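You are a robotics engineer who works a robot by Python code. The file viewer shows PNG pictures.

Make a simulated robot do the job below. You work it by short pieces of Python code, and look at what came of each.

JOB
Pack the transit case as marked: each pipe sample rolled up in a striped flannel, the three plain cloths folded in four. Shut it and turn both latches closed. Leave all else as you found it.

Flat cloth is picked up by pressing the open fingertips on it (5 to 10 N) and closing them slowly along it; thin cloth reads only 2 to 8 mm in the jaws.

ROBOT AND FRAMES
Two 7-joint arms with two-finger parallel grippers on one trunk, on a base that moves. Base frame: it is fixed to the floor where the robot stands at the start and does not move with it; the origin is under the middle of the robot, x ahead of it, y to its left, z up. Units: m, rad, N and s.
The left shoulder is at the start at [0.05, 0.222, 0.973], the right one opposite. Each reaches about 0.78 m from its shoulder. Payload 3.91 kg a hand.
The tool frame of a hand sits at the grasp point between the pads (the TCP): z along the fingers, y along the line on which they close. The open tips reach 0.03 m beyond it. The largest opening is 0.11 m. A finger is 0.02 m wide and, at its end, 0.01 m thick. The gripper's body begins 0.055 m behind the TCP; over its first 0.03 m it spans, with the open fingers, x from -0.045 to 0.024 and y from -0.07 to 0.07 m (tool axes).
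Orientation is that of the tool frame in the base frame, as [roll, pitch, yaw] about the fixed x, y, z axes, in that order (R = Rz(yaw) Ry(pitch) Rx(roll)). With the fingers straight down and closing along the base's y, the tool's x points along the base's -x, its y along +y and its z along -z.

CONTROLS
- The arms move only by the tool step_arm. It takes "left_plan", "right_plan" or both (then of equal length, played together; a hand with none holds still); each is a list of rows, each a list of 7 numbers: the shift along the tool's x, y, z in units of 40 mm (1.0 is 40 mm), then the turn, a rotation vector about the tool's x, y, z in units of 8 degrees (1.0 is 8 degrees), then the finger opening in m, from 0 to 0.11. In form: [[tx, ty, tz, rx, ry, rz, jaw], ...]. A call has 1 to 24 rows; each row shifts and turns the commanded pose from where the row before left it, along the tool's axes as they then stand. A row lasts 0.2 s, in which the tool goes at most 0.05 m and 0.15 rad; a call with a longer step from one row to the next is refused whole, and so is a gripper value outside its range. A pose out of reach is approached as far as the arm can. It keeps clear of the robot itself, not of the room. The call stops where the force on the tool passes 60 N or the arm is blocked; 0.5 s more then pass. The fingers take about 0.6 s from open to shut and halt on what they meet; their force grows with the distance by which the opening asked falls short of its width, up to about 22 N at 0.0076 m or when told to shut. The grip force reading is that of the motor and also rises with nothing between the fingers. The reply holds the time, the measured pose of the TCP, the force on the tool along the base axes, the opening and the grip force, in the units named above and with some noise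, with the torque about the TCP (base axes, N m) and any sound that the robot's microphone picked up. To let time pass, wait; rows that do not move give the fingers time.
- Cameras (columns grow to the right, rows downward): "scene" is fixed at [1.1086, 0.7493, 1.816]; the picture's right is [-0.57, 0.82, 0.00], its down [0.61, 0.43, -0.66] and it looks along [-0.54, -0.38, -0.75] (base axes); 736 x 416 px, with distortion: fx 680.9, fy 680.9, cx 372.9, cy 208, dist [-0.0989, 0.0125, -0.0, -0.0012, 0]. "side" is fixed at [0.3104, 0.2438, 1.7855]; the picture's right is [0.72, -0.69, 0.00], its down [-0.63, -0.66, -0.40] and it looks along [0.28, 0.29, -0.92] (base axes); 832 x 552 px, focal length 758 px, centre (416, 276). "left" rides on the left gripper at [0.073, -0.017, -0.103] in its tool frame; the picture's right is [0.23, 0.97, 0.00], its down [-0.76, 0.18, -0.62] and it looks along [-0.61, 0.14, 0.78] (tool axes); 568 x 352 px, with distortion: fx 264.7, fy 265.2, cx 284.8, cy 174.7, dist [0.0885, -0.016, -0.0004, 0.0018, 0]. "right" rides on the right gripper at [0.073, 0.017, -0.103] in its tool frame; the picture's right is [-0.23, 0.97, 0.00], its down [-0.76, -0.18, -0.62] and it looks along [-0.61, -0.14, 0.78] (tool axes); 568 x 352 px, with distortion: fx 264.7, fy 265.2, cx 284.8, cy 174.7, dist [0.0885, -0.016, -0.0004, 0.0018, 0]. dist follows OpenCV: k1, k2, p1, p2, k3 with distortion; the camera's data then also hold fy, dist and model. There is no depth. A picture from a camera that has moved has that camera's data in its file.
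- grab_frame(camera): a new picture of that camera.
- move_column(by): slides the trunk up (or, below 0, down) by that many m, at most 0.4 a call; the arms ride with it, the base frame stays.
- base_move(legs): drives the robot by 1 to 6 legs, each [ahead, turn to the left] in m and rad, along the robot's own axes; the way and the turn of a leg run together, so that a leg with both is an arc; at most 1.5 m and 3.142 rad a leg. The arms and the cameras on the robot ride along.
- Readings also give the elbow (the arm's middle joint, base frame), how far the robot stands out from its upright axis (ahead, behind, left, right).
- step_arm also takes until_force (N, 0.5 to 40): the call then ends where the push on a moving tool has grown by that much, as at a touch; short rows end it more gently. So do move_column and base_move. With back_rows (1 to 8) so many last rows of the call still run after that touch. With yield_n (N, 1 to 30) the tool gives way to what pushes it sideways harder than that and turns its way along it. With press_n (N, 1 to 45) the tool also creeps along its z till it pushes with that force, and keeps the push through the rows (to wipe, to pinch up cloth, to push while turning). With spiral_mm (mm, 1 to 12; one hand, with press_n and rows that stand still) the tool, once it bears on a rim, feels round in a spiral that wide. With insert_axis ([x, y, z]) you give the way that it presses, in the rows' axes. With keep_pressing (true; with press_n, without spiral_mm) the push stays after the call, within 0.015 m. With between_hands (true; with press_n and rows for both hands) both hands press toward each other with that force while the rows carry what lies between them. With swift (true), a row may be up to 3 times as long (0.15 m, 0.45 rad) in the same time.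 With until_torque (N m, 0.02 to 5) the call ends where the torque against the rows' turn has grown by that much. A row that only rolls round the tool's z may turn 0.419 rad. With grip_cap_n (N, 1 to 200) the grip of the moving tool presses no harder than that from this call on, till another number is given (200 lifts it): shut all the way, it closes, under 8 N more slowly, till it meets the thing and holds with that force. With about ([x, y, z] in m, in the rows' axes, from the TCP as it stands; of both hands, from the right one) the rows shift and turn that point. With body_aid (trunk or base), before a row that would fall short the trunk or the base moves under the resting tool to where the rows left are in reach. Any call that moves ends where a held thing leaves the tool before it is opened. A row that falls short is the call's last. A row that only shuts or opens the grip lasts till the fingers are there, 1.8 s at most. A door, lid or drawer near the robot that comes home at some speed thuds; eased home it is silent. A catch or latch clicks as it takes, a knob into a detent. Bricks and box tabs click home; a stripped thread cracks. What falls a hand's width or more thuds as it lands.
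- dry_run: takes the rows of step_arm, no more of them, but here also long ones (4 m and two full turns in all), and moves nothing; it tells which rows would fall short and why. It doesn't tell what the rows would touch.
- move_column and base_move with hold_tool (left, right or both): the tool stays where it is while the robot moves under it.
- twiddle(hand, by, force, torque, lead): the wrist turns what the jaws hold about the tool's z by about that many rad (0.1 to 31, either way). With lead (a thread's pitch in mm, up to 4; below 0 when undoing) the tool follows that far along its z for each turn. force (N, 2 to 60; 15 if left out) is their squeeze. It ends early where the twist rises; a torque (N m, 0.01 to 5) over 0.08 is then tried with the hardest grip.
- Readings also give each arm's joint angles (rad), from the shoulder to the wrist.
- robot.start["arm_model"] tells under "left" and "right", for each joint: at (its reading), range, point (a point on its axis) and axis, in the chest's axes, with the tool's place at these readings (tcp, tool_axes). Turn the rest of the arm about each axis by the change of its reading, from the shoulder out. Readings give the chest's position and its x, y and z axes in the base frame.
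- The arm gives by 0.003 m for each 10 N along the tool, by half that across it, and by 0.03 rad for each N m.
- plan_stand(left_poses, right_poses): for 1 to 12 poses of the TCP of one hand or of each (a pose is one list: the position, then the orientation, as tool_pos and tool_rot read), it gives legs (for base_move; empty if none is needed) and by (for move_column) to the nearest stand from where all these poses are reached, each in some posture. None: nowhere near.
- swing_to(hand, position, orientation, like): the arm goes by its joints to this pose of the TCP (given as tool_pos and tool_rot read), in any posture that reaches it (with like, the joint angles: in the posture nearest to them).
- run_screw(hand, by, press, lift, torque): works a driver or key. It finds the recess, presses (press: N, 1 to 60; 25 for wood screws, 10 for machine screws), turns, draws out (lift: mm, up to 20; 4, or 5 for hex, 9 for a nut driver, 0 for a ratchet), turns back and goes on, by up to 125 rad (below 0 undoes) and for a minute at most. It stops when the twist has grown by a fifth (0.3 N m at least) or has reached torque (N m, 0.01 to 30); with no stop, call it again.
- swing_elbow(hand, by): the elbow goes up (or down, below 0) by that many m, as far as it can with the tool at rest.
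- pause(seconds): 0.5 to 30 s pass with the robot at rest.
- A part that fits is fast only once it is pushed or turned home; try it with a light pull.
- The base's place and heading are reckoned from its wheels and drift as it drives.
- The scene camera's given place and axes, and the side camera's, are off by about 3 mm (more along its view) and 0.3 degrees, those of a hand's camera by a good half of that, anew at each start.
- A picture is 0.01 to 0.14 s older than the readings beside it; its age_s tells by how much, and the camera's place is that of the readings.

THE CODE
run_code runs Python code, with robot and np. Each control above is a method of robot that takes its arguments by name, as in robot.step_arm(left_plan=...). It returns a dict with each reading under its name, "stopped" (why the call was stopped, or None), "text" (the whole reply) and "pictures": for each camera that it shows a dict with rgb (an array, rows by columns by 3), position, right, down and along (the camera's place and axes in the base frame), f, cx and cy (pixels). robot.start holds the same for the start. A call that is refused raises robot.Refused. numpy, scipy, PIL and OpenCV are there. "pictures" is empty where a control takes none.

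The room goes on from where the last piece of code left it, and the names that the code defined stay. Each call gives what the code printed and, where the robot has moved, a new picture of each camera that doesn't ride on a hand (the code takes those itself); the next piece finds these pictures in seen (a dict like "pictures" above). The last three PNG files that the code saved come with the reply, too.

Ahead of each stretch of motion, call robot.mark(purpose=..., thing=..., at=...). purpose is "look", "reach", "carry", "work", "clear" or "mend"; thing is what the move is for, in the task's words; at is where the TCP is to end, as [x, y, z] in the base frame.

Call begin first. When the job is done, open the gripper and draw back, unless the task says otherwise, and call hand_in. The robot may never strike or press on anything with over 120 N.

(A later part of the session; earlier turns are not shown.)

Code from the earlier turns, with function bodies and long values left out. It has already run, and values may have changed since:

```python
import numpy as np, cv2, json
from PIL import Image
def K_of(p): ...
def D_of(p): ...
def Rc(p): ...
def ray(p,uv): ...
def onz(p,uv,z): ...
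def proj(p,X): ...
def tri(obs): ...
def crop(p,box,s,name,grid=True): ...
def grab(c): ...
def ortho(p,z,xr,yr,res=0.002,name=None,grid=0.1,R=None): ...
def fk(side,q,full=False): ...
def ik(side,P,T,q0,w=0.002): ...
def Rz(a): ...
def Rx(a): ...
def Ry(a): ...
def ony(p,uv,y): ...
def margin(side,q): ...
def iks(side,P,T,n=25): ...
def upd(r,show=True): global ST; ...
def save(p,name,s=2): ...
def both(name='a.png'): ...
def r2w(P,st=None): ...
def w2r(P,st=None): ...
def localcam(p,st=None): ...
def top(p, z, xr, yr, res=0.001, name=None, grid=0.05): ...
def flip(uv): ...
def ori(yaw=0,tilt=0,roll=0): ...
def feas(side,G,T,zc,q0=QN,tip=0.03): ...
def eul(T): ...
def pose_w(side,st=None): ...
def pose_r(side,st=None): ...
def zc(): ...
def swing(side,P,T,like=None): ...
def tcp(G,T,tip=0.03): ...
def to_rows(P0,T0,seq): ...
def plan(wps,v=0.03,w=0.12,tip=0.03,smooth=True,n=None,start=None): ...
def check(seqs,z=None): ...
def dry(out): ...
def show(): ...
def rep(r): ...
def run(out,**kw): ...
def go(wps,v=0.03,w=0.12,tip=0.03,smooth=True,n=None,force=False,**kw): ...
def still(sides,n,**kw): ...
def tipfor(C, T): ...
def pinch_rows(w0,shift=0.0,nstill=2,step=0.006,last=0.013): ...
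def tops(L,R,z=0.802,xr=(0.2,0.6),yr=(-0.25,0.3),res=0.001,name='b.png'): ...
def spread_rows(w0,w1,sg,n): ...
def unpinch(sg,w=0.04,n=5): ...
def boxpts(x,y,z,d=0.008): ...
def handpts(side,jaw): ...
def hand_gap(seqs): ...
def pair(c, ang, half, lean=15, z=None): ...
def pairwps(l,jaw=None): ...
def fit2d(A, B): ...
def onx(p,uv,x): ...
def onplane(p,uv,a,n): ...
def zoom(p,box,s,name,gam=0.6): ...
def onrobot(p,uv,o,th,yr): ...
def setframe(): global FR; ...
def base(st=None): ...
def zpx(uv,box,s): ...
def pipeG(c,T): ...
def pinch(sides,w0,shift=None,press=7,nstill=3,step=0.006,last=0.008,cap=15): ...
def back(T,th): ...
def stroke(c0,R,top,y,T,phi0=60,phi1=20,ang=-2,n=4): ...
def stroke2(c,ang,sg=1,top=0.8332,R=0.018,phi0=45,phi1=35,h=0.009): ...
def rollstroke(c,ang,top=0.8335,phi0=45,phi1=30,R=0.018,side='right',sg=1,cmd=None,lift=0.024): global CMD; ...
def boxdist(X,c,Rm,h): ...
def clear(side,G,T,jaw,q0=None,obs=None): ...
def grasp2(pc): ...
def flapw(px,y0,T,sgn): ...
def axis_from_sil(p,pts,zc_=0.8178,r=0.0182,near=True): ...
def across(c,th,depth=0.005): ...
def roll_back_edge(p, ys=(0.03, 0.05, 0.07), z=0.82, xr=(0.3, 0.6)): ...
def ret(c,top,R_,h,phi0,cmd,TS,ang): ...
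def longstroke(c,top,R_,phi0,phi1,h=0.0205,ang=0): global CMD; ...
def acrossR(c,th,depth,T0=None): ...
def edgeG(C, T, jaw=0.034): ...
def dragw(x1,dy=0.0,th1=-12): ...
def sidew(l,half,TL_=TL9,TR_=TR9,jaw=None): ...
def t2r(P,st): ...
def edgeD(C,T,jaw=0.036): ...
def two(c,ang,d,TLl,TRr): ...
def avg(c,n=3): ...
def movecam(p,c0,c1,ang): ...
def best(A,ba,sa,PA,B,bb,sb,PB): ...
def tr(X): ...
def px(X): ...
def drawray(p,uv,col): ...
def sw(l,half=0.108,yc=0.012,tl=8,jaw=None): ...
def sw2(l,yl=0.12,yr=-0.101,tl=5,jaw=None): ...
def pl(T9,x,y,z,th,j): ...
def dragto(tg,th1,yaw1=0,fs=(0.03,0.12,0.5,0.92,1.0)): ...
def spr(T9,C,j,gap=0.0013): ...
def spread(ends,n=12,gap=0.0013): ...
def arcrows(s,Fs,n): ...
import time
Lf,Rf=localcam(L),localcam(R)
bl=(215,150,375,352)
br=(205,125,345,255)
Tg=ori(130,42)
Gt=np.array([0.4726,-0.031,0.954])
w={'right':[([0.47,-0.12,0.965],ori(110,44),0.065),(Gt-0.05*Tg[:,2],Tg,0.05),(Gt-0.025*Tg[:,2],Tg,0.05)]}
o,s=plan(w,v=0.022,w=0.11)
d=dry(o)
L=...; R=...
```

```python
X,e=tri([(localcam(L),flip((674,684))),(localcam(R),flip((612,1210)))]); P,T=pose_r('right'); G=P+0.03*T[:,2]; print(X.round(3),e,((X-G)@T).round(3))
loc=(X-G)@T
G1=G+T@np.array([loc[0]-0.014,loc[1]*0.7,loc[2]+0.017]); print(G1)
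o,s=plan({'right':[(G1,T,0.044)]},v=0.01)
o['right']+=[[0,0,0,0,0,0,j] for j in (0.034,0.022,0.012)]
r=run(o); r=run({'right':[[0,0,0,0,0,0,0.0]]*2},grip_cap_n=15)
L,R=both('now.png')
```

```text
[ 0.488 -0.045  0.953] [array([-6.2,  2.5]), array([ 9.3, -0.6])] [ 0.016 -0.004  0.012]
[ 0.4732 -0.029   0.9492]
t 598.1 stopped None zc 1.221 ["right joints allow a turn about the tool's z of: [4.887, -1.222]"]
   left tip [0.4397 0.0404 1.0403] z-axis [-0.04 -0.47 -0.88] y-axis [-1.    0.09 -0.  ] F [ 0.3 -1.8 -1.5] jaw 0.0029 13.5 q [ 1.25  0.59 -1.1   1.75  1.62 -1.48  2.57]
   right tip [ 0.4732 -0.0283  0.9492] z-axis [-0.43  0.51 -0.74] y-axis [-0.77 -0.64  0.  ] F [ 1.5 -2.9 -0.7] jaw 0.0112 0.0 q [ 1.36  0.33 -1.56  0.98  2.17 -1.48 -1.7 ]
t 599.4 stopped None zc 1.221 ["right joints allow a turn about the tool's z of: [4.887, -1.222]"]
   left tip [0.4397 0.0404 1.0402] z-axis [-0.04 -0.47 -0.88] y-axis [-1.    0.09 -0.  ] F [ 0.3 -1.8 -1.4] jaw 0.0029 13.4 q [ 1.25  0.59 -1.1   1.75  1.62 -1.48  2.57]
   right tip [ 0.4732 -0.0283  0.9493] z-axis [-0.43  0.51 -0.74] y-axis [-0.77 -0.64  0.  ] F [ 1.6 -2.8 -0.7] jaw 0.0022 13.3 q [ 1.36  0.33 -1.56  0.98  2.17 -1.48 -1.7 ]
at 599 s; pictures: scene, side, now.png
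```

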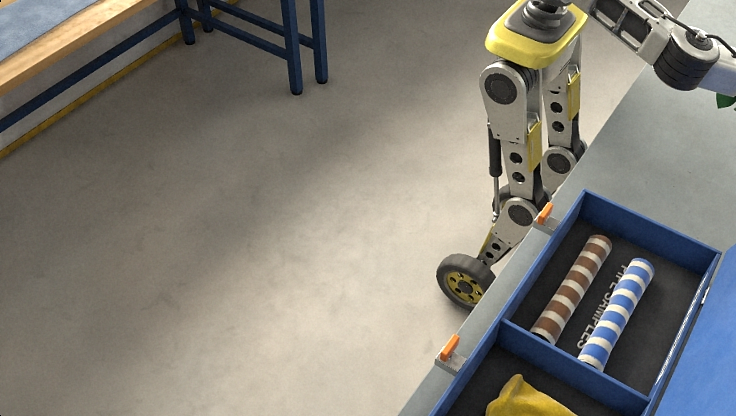

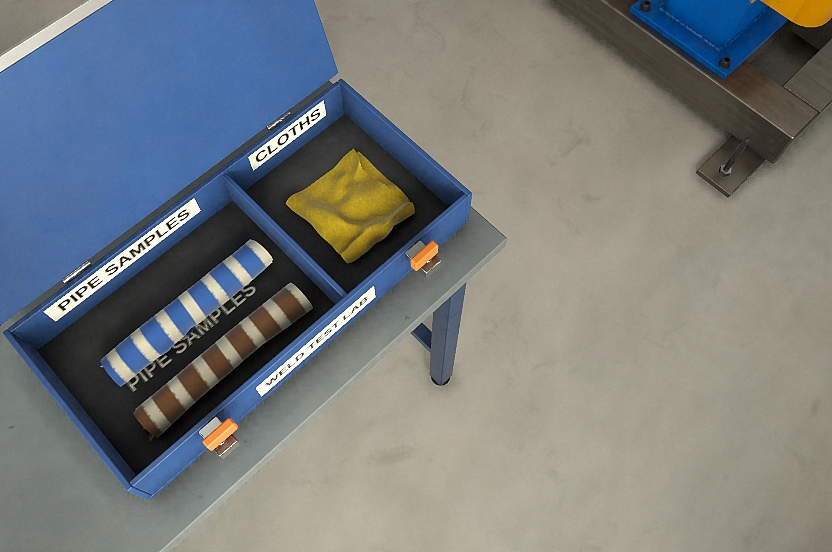

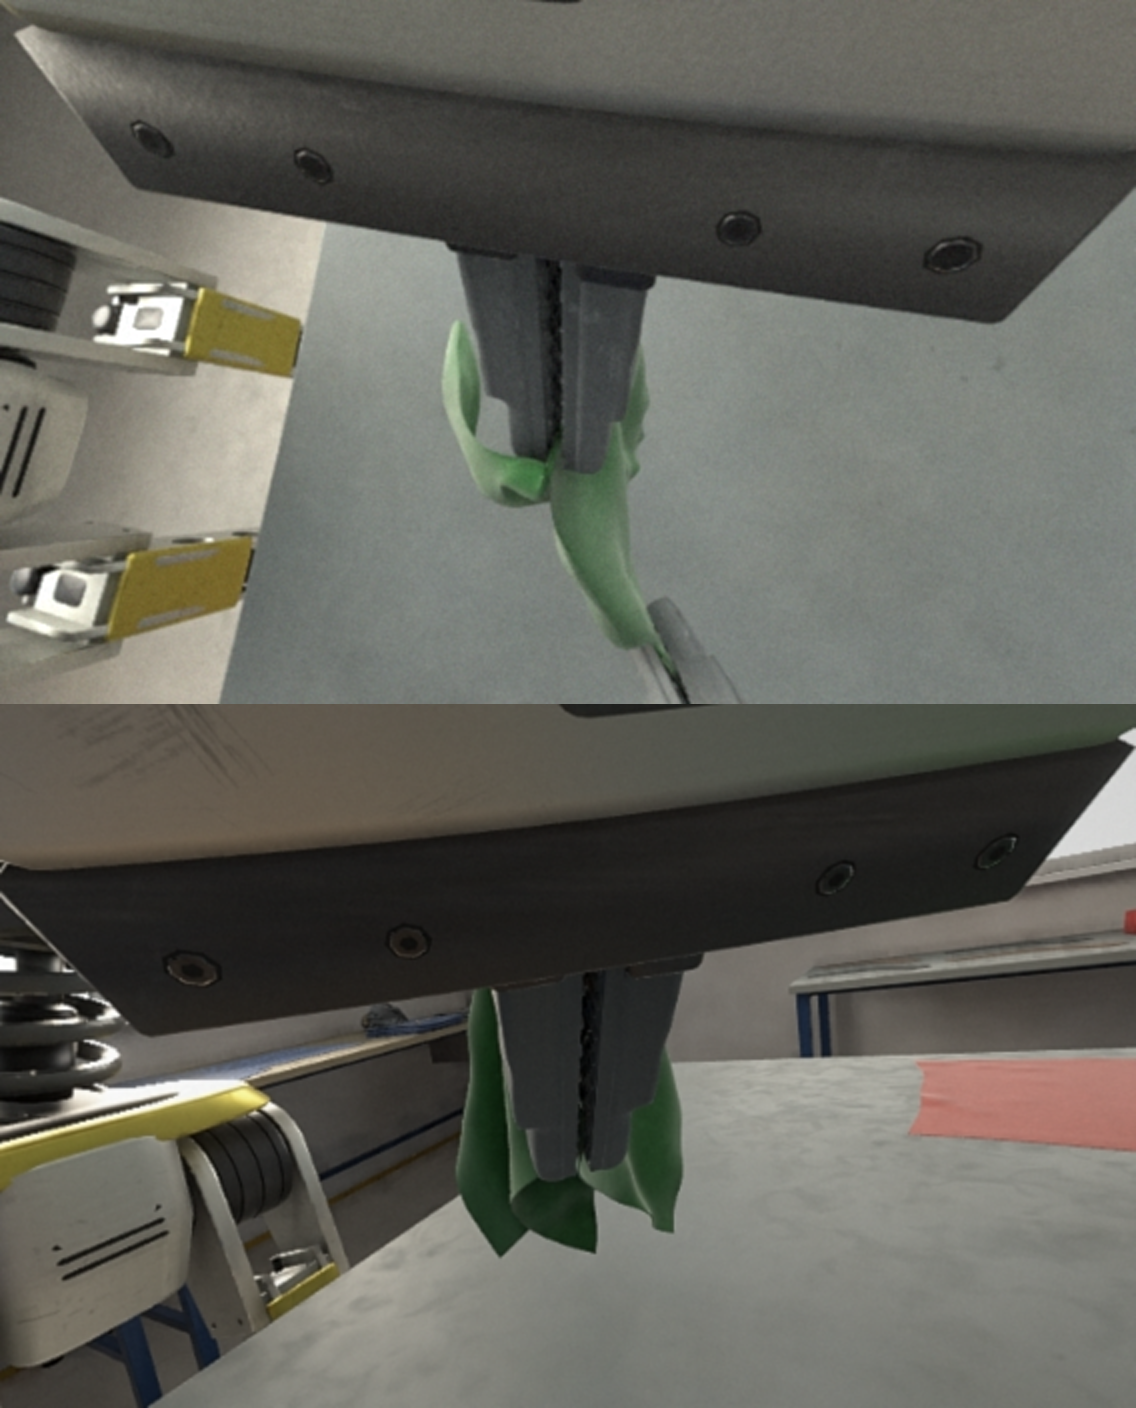

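```python
w={'right':[([0.48,-0.062,1.0],ori(120,32)),([0.475,-0.055,1.085],ori(110,25))],
   'left':[([0.44,0.042,1.04],ori(80,-30)),([0.445,0.045,1.045],ori(70,-32))]}
o,s=plan(w,v=0.028,w=0.11); print(check(s),hand_gap(s)); d=dry(o); print(d)
print([round(float(np.linalg.norm((a[0]+0.03*a[1][:,2])-(b[0]+0.03*b[1][:,2]))),3) for a,b in zip(s['left'],s['right'])])
if 'every row' in d:
    o['left']+=[[0,0,0,0,0,0,0.035]]; o['right']+=[[0,0,0,0,0,0,0.0]]
    r=run(o)
    w={'right':[([0.475,-0.05,1.12],ori(105,24)),([0.47,-0.045,1.16],ori(100,22)),([0.47,-0.04,1.165],ori(95,22))],
       'left':[([0.445,0.11,1.06],ori(40,-25),0.045),([0.43,0.16,1.0],ori(-30,20),0.055),([0.46,0.15,0.93],ori(-90,50),0.06)]}
    o,s=plan(w,v=0.03,w=0.14); print(check(s),hand_gap(s)); d=dry(o); print(d)
    if 'every row' in d: r=run(o)
    L,R=both('now.png')
```

```text
{'right': (np.float64(0.0), np.float64(0.57), array([ 1.72,  0.53, -1.59,  1.43,  2.06, -1.42, -1.03])), 'left': (np.float64(0.0), np.float64(0.44), array([ 1.25,  0.55, -1.07,  1.58,  1.75, -1.57,  2.22]))} [0.096 0.098 0.088 0.074 0.064 0.059]
every row is in reach
[0.12, 0.121, 0.116, 0.112, 0.11, 0.112]
t 601.1 stopped None zc 1.222 ["left joints allow a turn about the tool's z of: [5.236, -0.698]", "right joints allow a turn about the tool's z of: [4.363, -1.92]"]
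   left tip [0.4456 0.0445 1.0454] z-axis [-0.18 -0.5  -0.85] y-axis [-0.94  0.34  0.  ] F [-1.4 -2.6 -1.6] jaw 0.0347 0.0 q [ 1.25  0.55 -1.07  1.58  1.75 -1.56  2.21]
   right tip [ 0.4756 -0.056   1.0852] z-axis [-0.14  0.4  -0.91] y-axis [-0.94 -0.34 -0.  ] F [ 0.7 -4.5 -1. ] jaw 0.0022 13.2 q [ 1.73  0.53 -1.6   1.43  2.07 -1.41 -1.03]
{'right': (np.float64(0.0), np.float64(0.53), array([ 1.91,  0.5 , -1.58,  1.46,  2.09, -1.45, -0.67])), 'left': (np.float64(0.0), np.float64(0.12), array([ 0.84,  0.91, -1.02,  1.55,  1.97, -1.13, -1.27]))} [0.072 0.084 0.095 0.103 0.106 0.108 0.113 0.121 0.126 0.127 0.129 0.134 0.14  0.148 0.161 0.175 0.189 0.203 0.215 0.227 0.238 0.249 0.256]
every row is in reach
t 606.9 stopped None zc 1.22 ["left joints allow a turn about the tool's z of: [1.745, -4.712]", "right joints allow a turn about the tool's z of: [4.014, -2.443]"]
   left tip [0.4605 0.151  0.931 ] z-axis [-0.   -0.76 -0.65] y-axis [ 1. -0. -0.] F [-0.8 -2.4 -1.2] jaw 0.0589 0.1 q [ 0.95  0.94 -1.17  1.54  2.06 -1.08 -1.3 ]
   right tip [ 0.4702 -0.0397  1.1649] z-axis [-0.04  0.37 -0.93] y-axis [-1.   -0.09  0.  ] F [ 0.9 -2.  -1.9] jaw 0.0022 13.3 q [ 1.91  0.5  -1.58  1.46  2.09 -1.45 -0.67]
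at 607 s; pictures: scene, side, now.png
```

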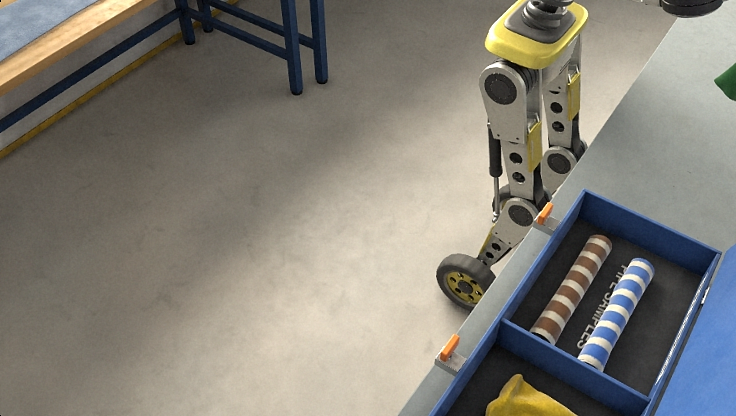

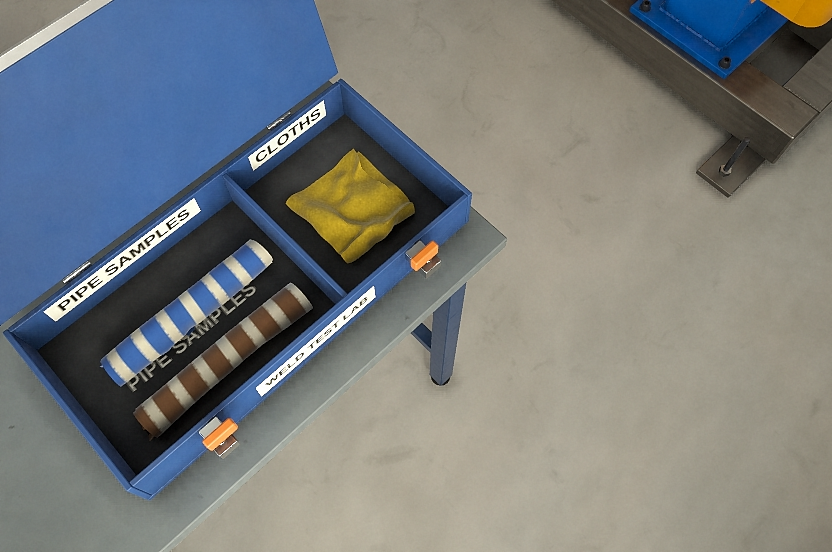

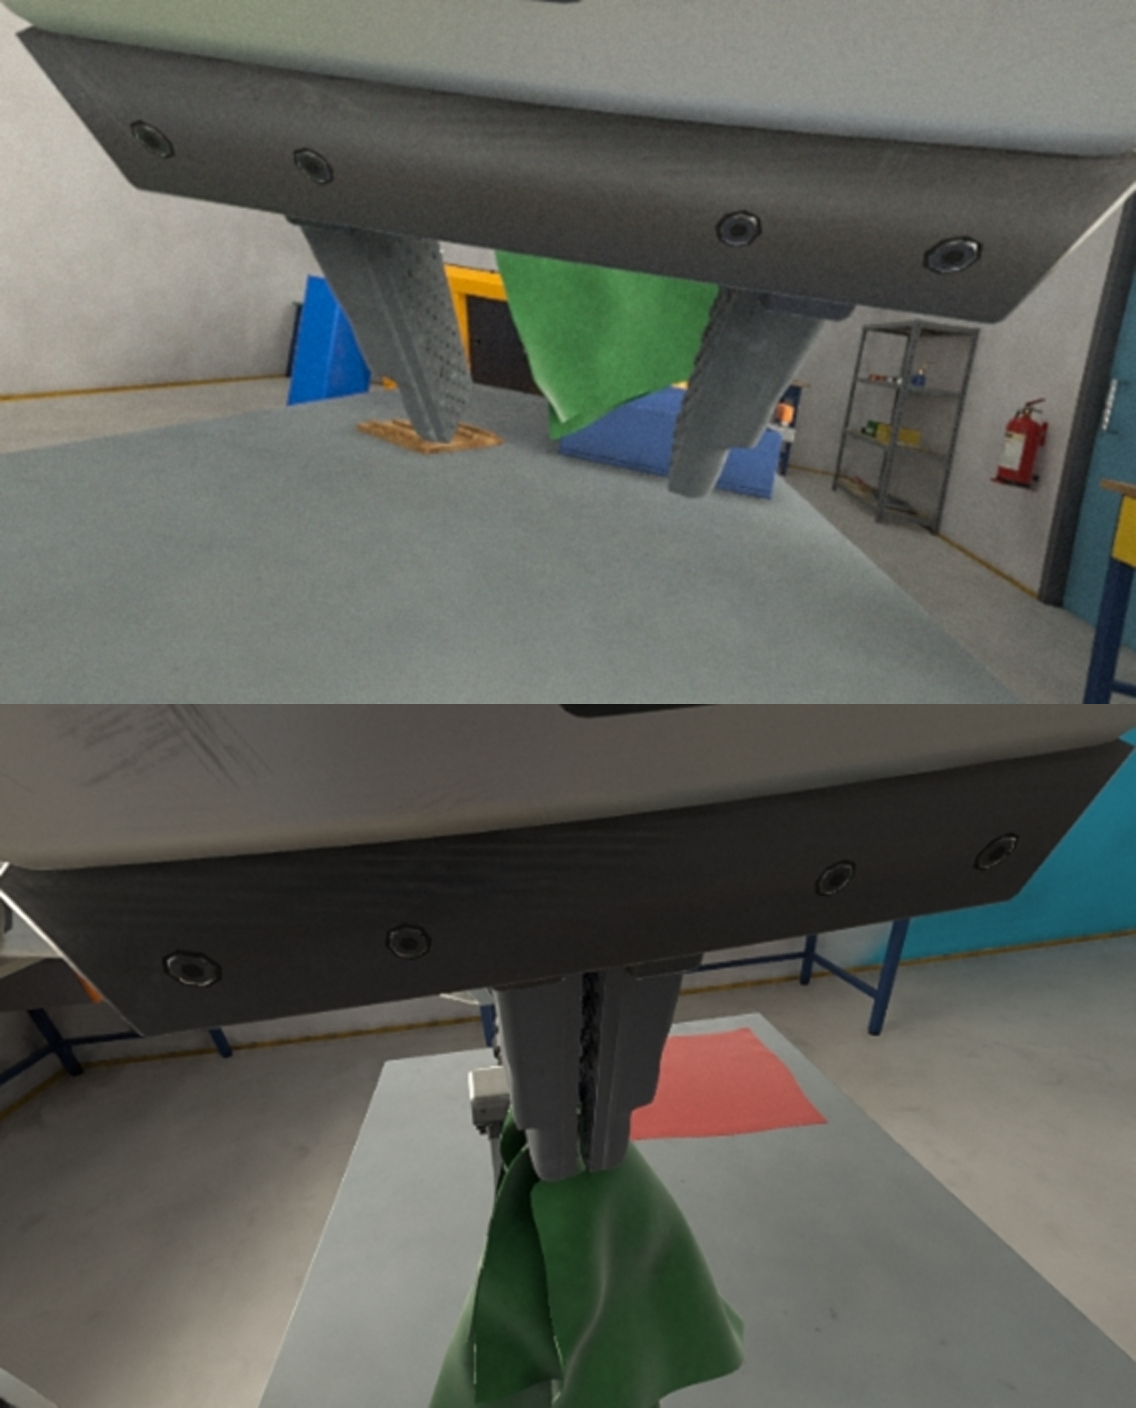

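```python
import inspect
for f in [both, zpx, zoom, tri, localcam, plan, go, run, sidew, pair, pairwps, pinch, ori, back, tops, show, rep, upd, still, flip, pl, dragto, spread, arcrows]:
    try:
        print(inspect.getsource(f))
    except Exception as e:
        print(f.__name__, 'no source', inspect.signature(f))
L,R=both('g0')
```

```text
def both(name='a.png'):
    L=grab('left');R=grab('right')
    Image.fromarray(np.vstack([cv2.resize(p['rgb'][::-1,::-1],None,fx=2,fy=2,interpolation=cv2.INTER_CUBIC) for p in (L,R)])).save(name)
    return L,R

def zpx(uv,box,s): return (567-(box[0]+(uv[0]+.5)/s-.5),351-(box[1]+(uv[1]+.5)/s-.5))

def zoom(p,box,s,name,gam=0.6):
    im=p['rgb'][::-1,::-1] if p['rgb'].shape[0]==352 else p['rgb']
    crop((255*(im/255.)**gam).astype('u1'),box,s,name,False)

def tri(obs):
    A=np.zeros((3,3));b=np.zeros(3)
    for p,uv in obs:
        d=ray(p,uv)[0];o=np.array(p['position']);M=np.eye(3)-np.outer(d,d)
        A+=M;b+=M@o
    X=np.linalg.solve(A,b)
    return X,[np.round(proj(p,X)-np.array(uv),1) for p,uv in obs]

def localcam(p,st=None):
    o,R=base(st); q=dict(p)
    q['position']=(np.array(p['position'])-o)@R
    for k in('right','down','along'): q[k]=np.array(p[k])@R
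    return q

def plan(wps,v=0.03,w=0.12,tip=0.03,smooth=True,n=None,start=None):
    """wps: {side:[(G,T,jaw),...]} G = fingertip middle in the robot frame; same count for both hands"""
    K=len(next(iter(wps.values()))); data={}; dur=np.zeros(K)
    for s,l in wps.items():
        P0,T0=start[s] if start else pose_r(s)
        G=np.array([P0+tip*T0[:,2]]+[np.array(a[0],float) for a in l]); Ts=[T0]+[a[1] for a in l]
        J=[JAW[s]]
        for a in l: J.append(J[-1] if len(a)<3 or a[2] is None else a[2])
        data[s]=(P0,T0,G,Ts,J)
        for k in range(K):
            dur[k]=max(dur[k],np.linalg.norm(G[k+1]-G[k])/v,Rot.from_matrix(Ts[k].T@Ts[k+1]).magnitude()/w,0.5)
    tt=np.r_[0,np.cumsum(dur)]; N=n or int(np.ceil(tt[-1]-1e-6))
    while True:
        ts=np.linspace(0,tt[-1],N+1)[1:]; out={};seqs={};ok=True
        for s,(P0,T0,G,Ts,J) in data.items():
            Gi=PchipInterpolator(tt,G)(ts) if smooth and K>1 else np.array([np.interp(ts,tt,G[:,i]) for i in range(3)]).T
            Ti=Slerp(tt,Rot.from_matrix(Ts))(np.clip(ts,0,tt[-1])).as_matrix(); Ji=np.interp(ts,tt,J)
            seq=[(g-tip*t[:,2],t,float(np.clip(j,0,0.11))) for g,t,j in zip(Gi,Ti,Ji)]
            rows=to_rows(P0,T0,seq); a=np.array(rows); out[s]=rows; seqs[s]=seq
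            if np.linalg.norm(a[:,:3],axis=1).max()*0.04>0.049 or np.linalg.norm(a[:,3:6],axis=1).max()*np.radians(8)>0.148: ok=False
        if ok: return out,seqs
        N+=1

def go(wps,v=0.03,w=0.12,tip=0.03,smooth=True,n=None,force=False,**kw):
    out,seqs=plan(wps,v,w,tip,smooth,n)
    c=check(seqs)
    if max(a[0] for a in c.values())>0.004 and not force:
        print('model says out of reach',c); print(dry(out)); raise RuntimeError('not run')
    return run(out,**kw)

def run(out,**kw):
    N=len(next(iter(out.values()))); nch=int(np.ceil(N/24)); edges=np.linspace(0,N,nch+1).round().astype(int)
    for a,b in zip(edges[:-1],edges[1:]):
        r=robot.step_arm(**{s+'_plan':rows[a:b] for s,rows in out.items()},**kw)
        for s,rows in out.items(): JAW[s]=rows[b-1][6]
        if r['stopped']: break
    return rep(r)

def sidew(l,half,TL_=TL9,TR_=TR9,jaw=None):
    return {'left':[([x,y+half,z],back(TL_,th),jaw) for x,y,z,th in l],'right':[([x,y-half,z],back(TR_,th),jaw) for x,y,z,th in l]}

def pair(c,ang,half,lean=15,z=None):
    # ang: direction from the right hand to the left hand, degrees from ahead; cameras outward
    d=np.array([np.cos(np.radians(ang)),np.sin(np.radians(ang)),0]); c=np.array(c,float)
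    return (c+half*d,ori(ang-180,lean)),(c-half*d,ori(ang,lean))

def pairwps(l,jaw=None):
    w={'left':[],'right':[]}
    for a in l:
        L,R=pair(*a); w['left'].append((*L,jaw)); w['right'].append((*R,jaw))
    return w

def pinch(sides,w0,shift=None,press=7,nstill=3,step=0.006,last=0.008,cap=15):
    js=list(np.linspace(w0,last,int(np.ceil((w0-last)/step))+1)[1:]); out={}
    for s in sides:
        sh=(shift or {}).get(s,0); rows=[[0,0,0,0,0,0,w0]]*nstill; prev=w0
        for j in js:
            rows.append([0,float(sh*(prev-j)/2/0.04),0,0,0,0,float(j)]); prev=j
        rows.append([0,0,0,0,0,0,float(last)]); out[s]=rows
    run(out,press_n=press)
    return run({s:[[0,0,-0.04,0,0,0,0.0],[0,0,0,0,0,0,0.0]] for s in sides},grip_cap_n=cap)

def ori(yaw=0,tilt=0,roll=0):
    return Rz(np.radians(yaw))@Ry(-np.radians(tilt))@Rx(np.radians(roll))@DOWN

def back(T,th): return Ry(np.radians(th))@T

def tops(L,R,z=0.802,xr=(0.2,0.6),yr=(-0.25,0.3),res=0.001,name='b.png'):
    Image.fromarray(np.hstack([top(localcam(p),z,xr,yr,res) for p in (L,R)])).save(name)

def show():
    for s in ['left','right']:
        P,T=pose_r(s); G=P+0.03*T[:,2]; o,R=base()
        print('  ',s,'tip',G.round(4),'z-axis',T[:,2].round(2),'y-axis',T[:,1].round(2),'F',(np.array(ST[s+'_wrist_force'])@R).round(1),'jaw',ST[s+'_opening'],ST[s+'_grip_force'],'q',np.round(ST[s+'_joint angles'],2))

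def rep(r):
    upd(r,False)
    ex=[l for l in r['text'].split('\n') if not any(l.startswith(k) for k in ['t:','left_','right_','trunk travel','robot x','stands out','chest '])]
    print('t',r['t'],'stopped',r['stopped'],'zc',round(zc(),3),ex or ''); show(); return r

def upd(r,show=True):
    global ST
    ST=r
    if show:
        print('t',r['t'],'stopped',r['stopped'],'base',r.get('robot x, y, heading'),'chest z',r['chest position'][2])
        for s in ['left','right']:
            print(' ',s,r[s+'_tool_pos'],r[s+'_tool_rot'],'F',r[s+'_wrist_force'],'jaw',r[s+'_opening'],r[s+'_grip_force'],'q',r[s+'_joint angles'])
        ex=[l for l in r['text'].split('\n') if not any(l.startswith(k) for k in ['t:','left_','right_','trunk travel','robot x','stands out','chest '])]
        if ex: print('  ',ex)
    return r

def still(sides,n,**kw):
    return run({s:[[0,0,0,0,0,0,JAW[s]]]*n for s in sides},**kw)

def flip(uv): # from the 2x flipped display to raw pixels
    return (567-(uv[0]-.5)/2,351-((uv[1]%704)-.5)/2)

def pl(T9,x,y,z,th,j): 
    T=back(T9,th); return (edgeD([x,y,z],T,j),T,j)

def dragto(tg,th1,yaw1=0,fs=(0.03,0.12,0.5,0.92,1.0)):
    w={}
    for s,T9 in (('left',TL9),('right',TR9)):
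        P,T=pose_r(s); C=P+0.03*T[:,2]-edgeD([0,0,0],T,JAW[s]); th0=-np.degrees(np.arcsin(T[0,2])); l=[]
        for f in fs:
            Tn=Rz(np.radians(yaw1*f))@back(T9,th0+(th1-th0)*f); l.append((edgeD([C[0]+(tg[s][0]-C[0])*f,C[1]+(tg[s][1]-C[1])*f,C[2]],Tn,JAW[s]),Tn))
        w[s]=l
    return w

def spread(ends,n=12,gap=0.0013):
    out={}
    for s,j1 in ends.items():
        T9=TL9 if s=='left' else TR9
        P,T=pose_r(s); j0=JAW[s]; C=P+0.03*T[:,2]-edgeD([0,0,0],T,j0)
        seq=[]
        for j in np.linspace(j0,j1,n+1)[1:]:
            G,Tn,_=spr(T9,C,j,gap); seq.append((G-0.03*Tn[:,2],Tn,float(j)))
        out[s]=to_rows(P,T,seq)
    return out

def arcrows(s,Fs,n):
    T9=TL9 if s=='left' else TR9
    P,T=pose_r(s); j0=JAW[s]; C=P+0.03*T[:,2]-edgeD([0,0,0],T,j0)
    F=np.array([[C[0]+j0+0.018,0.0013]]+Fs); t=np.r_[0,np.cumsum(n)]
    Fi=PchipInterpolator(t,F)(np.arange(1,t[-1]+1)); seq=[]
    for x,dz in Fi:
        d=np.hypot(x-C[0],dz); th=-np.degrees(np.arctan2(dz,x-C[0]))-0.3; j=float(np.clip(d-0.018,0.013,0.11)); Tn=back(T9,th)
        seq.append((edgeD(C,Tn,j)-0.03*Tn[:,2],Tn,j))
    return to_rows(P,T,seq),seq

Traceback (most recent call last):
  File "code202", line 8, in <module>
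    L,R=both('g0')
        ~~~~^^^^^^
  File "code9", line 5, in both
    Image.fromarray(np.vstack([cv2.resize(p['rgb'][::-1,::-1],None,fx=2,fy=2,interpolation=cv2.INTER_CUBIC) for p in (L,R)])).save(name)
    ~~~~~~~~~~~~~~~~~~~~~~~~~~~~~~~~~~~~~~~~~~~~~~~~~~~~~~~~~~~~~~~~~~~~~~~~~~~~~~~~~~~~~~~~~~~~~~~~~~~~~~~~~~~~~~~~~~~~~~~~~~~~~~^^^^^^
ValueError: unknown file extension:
at 608 s; pictures: none, as the robot has not moved
```

```python
L,R=both('a.png'); show()
Sc=grab('scene'); Sd=grab('side')
Image.fromarray(cv2.resize(Sc['rgb'],None,fx=2,fy=2,interpolation=cv2.INTER_CUBIC)).save('b.png')
Image.fromarray(Sd['rgb']).save('c.png')
```

```text
left tip [0.4605 0.151  0.931 ] z-axis [-0.   -0.76 -0.65] y-axis [ 1. -0. -0.] F [-0.8 -2.4 -1.2] jaw 0.0589 0.1 q [ 0.95  0.94 -1.17  1.54  2.06 -1.08 -1.3 ]
   right tip [ 0.4702 -0.0397  1.1649] z-axis [-0.04  0.37 -0.93] y-axis [-1.   -0.09  0.  ] F [ 0.9 -2.  -1.9] jaw 0.0022 13.3 q [ 1.91  0.5  -1.58  1.46  2.09 -1.45 -0.67]
at 608 s; pictures: a.png, b.png, c.png
```

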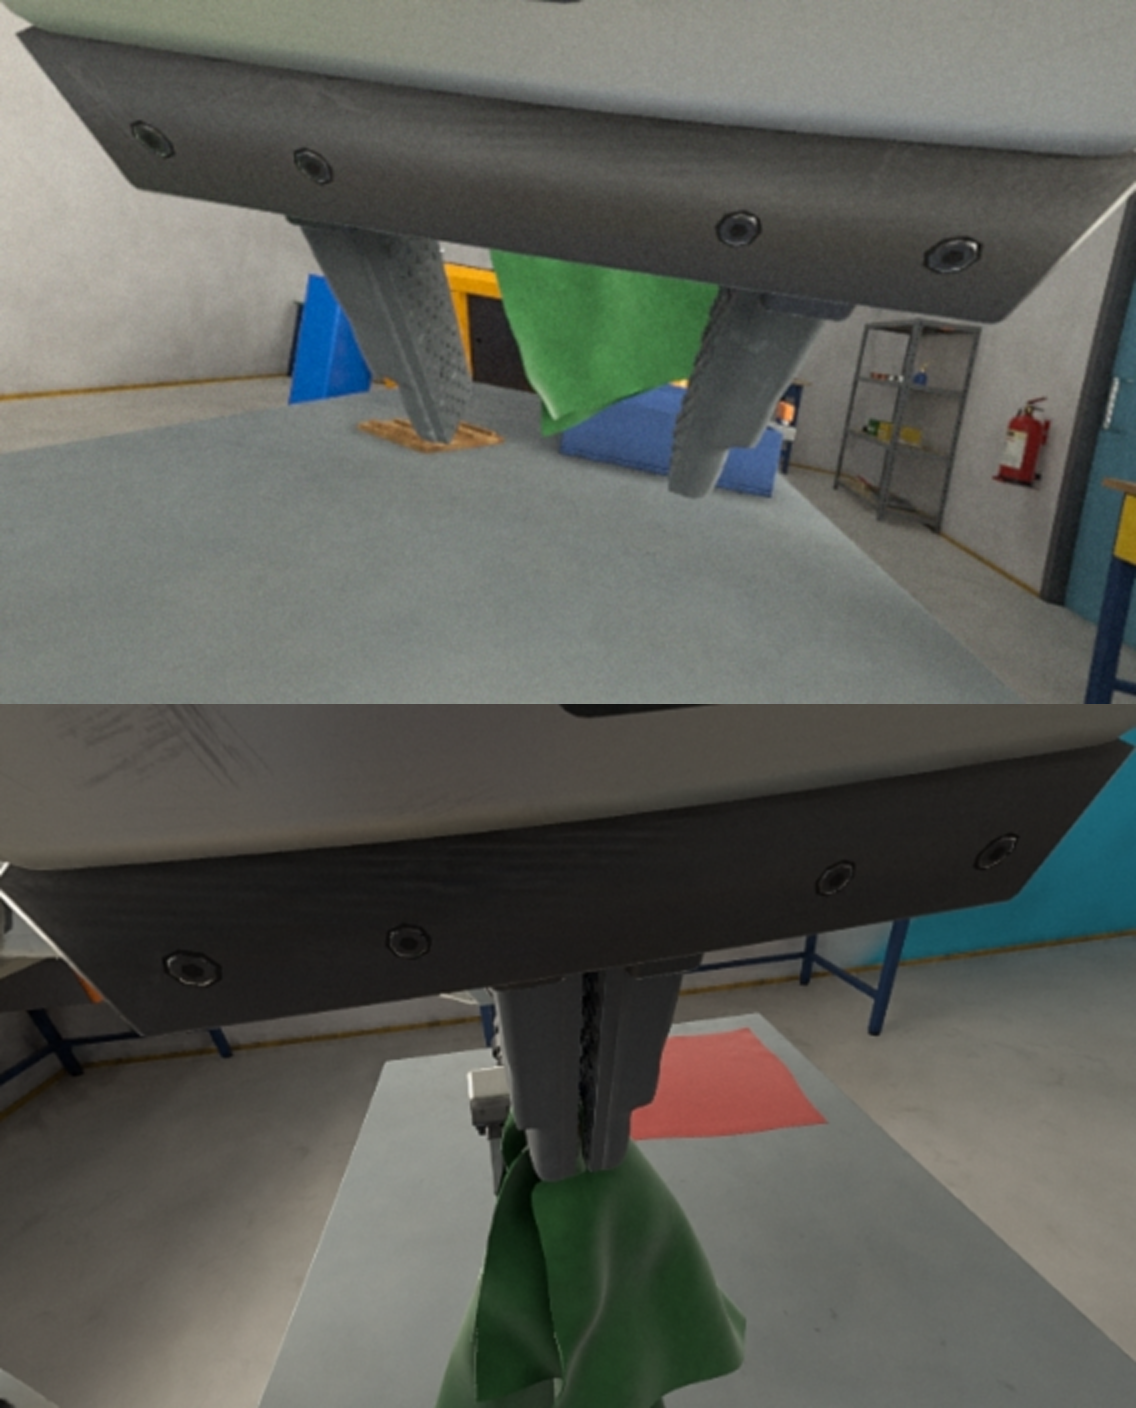

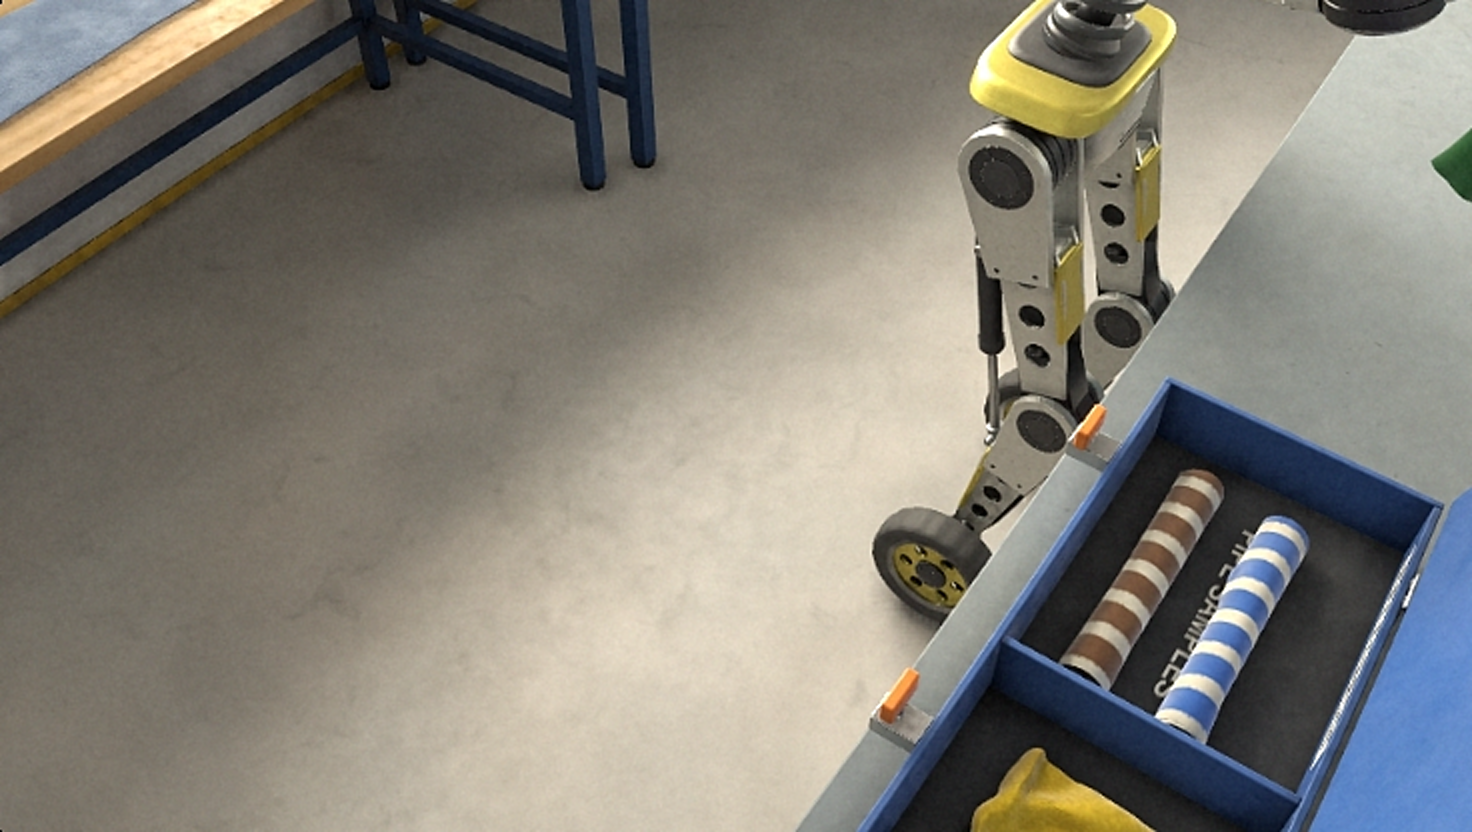

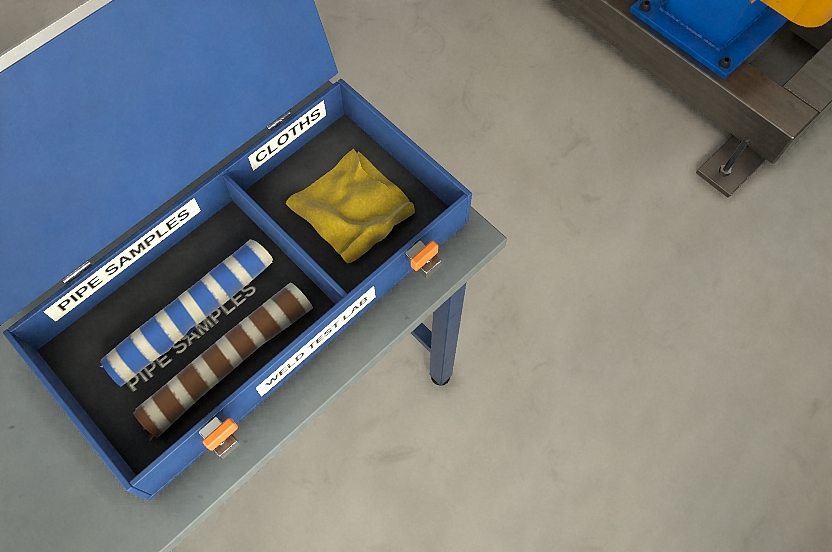

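```python
L=avg('left',4) ; R=avg('right',4)
zoom(L,(200,100,420,260),5,'a.png'); zoom(R,(180,180,400,352),5,'b.png',0.5)
Sc=avg('scene',4); crop(Sc['rgb'],(660,20,736,130),8,'c.png',False)
l=localcam(L); r=localcam(R)
print(l['position'],r['position'])
print(base())
```

```text
[0.4429 0.299  0.9624] [ 0.4638 -0.1592  1.2615]
(array([-0.2859,  0.3978,  0.    ]), array([[-0.087 , -0.9962,  0.    ],
       [ 0.9962, -0.087 ,  0.    ],
       [ 0.    ,  0.    ,  1.    ]]))
at 608 s; pictures: a.png, b.png, c.png
```

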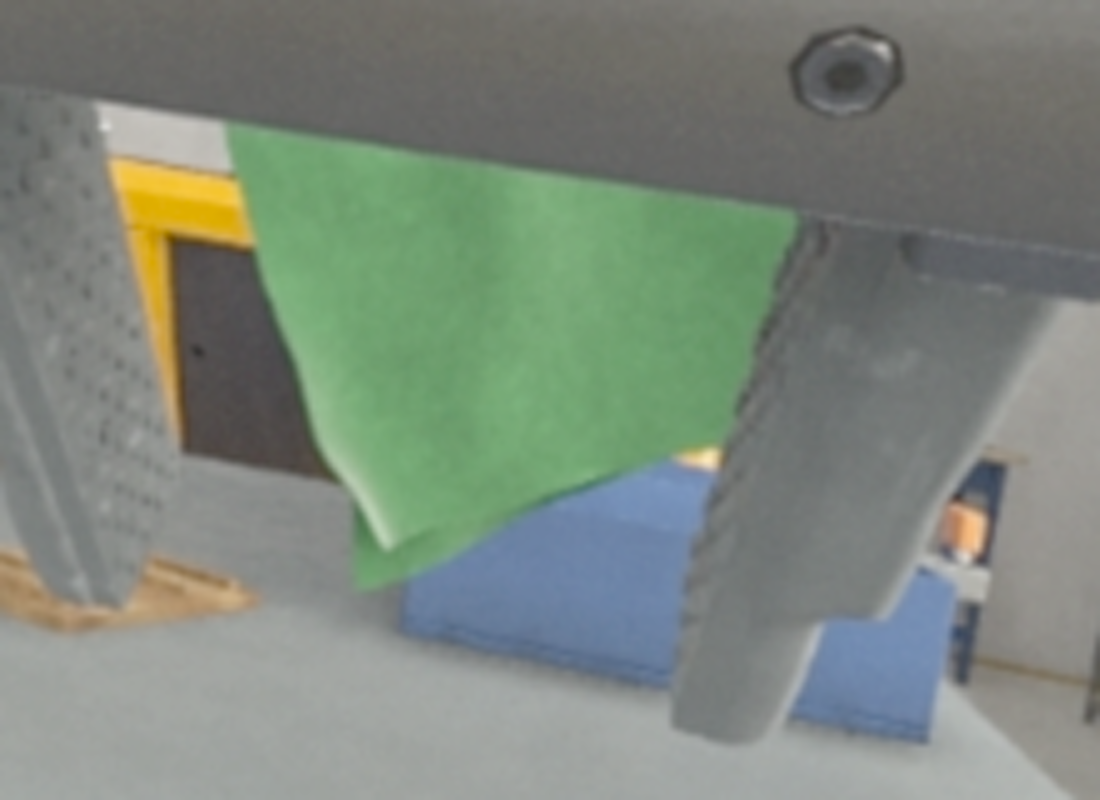

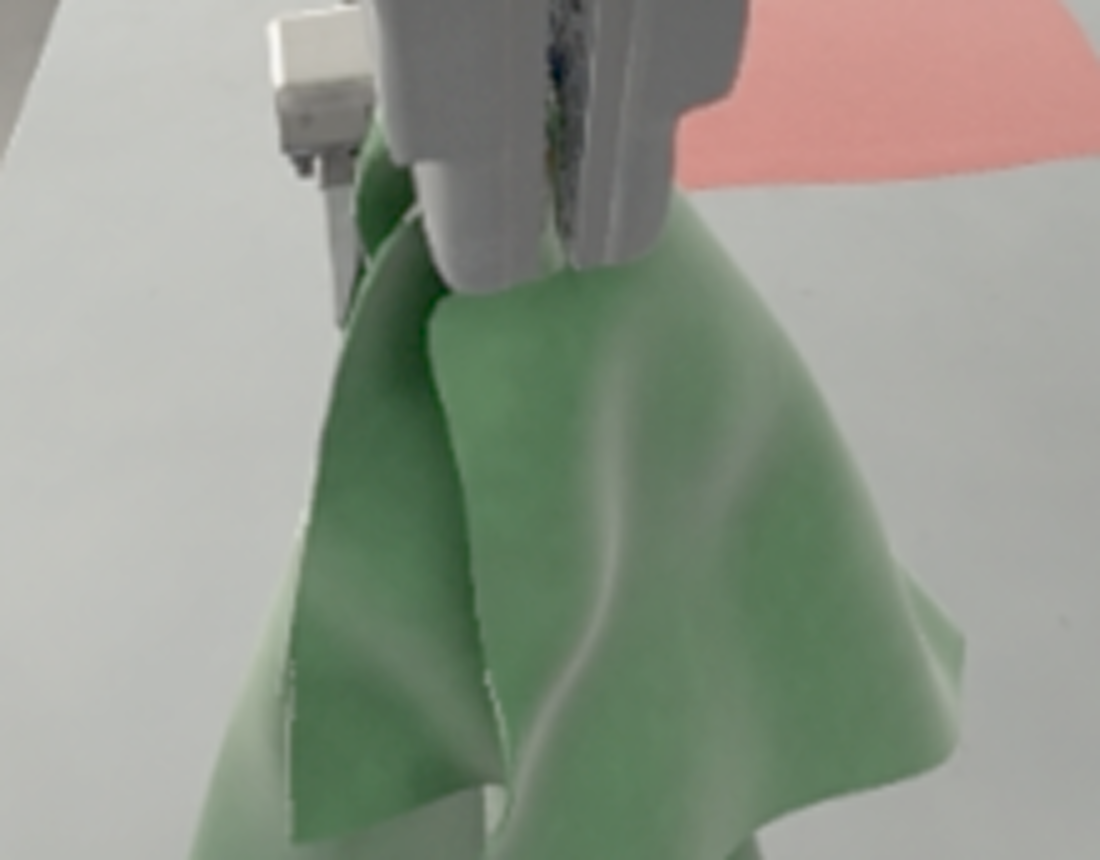

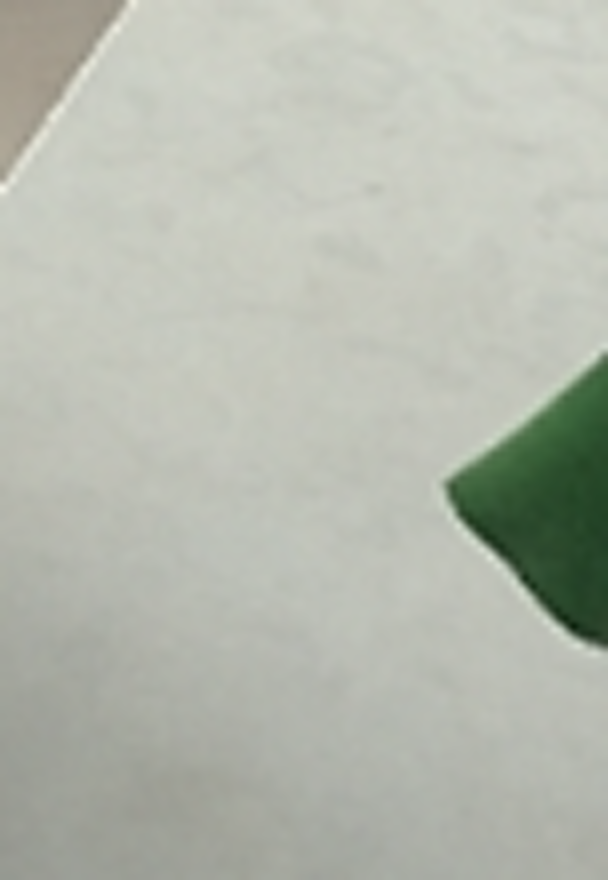

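```python
def truecam(p,x,y,h):
    return movecam(p,np.array([x,y,0.]),np.zeros(3),-h)
# case's left bottom corners in left cam
for uv in [(402,635),(930,742)]:
    print(onz(l,zpx(uv,(200,100,420,260),5),0.80))
sc=truecam(Sc,-0.25,0.31,90.5)
print(onz(sc,(1170/2,380/2),0.875),onz(sc,(1441/2,507/2),0.875))
G=np.array([0.470,-0.040,1.165])
d=ray(sc,(715.6,80.9))[0]; o=np.array(sc['position'])
for t in np.arange(1.3,1.8,0.03):
    X=o+t*d; print(round(t,2),X.round(3),round(np.linalg.norm(X-G),3), (np.array([567,351])-proj(l,X)).round(0)*2,(np.array([567,351])-proj(r,X)).round(0)*2)
for uv in [(388,550),(358,590)]:
    dd=ray(l,zpx(uv,(200,100,420,260),5))[0]; oo=l['position']
    for y in (0.0,-0.04,-0.08):
        X=oo+dd*(y-oo[1])/dd[1]; print(X.round(3),np.linalg.norm(X-G).round(3))
```

```text
[ 0.5227 -0.3941  0.8   ]
[ 0.2503 -0.4094  0.8   ]
[ 0.2609 -0.4046  0.875 ] [ 0.5282 -0.4092  0.875 ]
1.3 [ 0.392 -0.27   1.112] 0.249 [718. 208.] [-40230. 176800.]
1.33 [ 0.392 -0.245  1.096] 0.23 [718. 218.] [ 1.1273e+09 -4.6686e+09]
1.36 [ 0.391 -0.22   1.079] 0.214 [720. 230.] [ 14224. -54022.]
1.39 [ 0.39  -0.195  1.063] 0.202 [722. 242.] [482. 632.]
1.42 [ 0.389 -0.169  1.047] 0.193 [724. 256.] [ 234. 1550.]
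1.45 [ 0.388 -0.144  1.031] 0.189 [726. 270.] [ 286. 1334.]
1.48 [ 0.388 -0.119  1.014] 0.189 [728. 288.] [ 332. 1142.]
1.51 [ 0.387 -0.094  0.998] 0.194 [730. 306.] [ 366. 1006.]
1.54 [ 0.386 -0.069  0.982] 0.203 [732. 328.] [390. 912.]
1.57 [ 0.385 -0.043  0.966] 0.217 [736. 354.] [408. 840.]
1.6 [ 0.384 -0.018  0.949] 0.233 [740. 382.] [422. 786.]
1.63 [0.383 0.007 0.933] 0.252 [744. 418.] [432. 744.]
1.66 [0.383 0.032 0.917] 0.273 [750. 458.] [440. 710.]
1.69 [0.382 0.057 0.901] 0.295 [758. 508.] [448. 682.]
1.72 [0.381 0.083 0.884] 0.319 [766. 570.] [454. 658.]
1.75 [0.38  0.108 0.868] 0.343 [778. 652.] [458. 638.]
1.78 [0.379 0.133 0.852] 0.369 [796. 760.] [462. 620.]
[0.484 0.    0.911] 0.258
[ 0.489 -0.04   0.904] 0.262
[ 0.495 -0.08   0.897] 0.272
[0.489 0.    0.9  ] 0.268
[ 0.495 -0.04   0.892] 0.274
[ 0.502 -0.08   0.884] 0.286
at 608 s; pictures: none, as the robot has not moved
```

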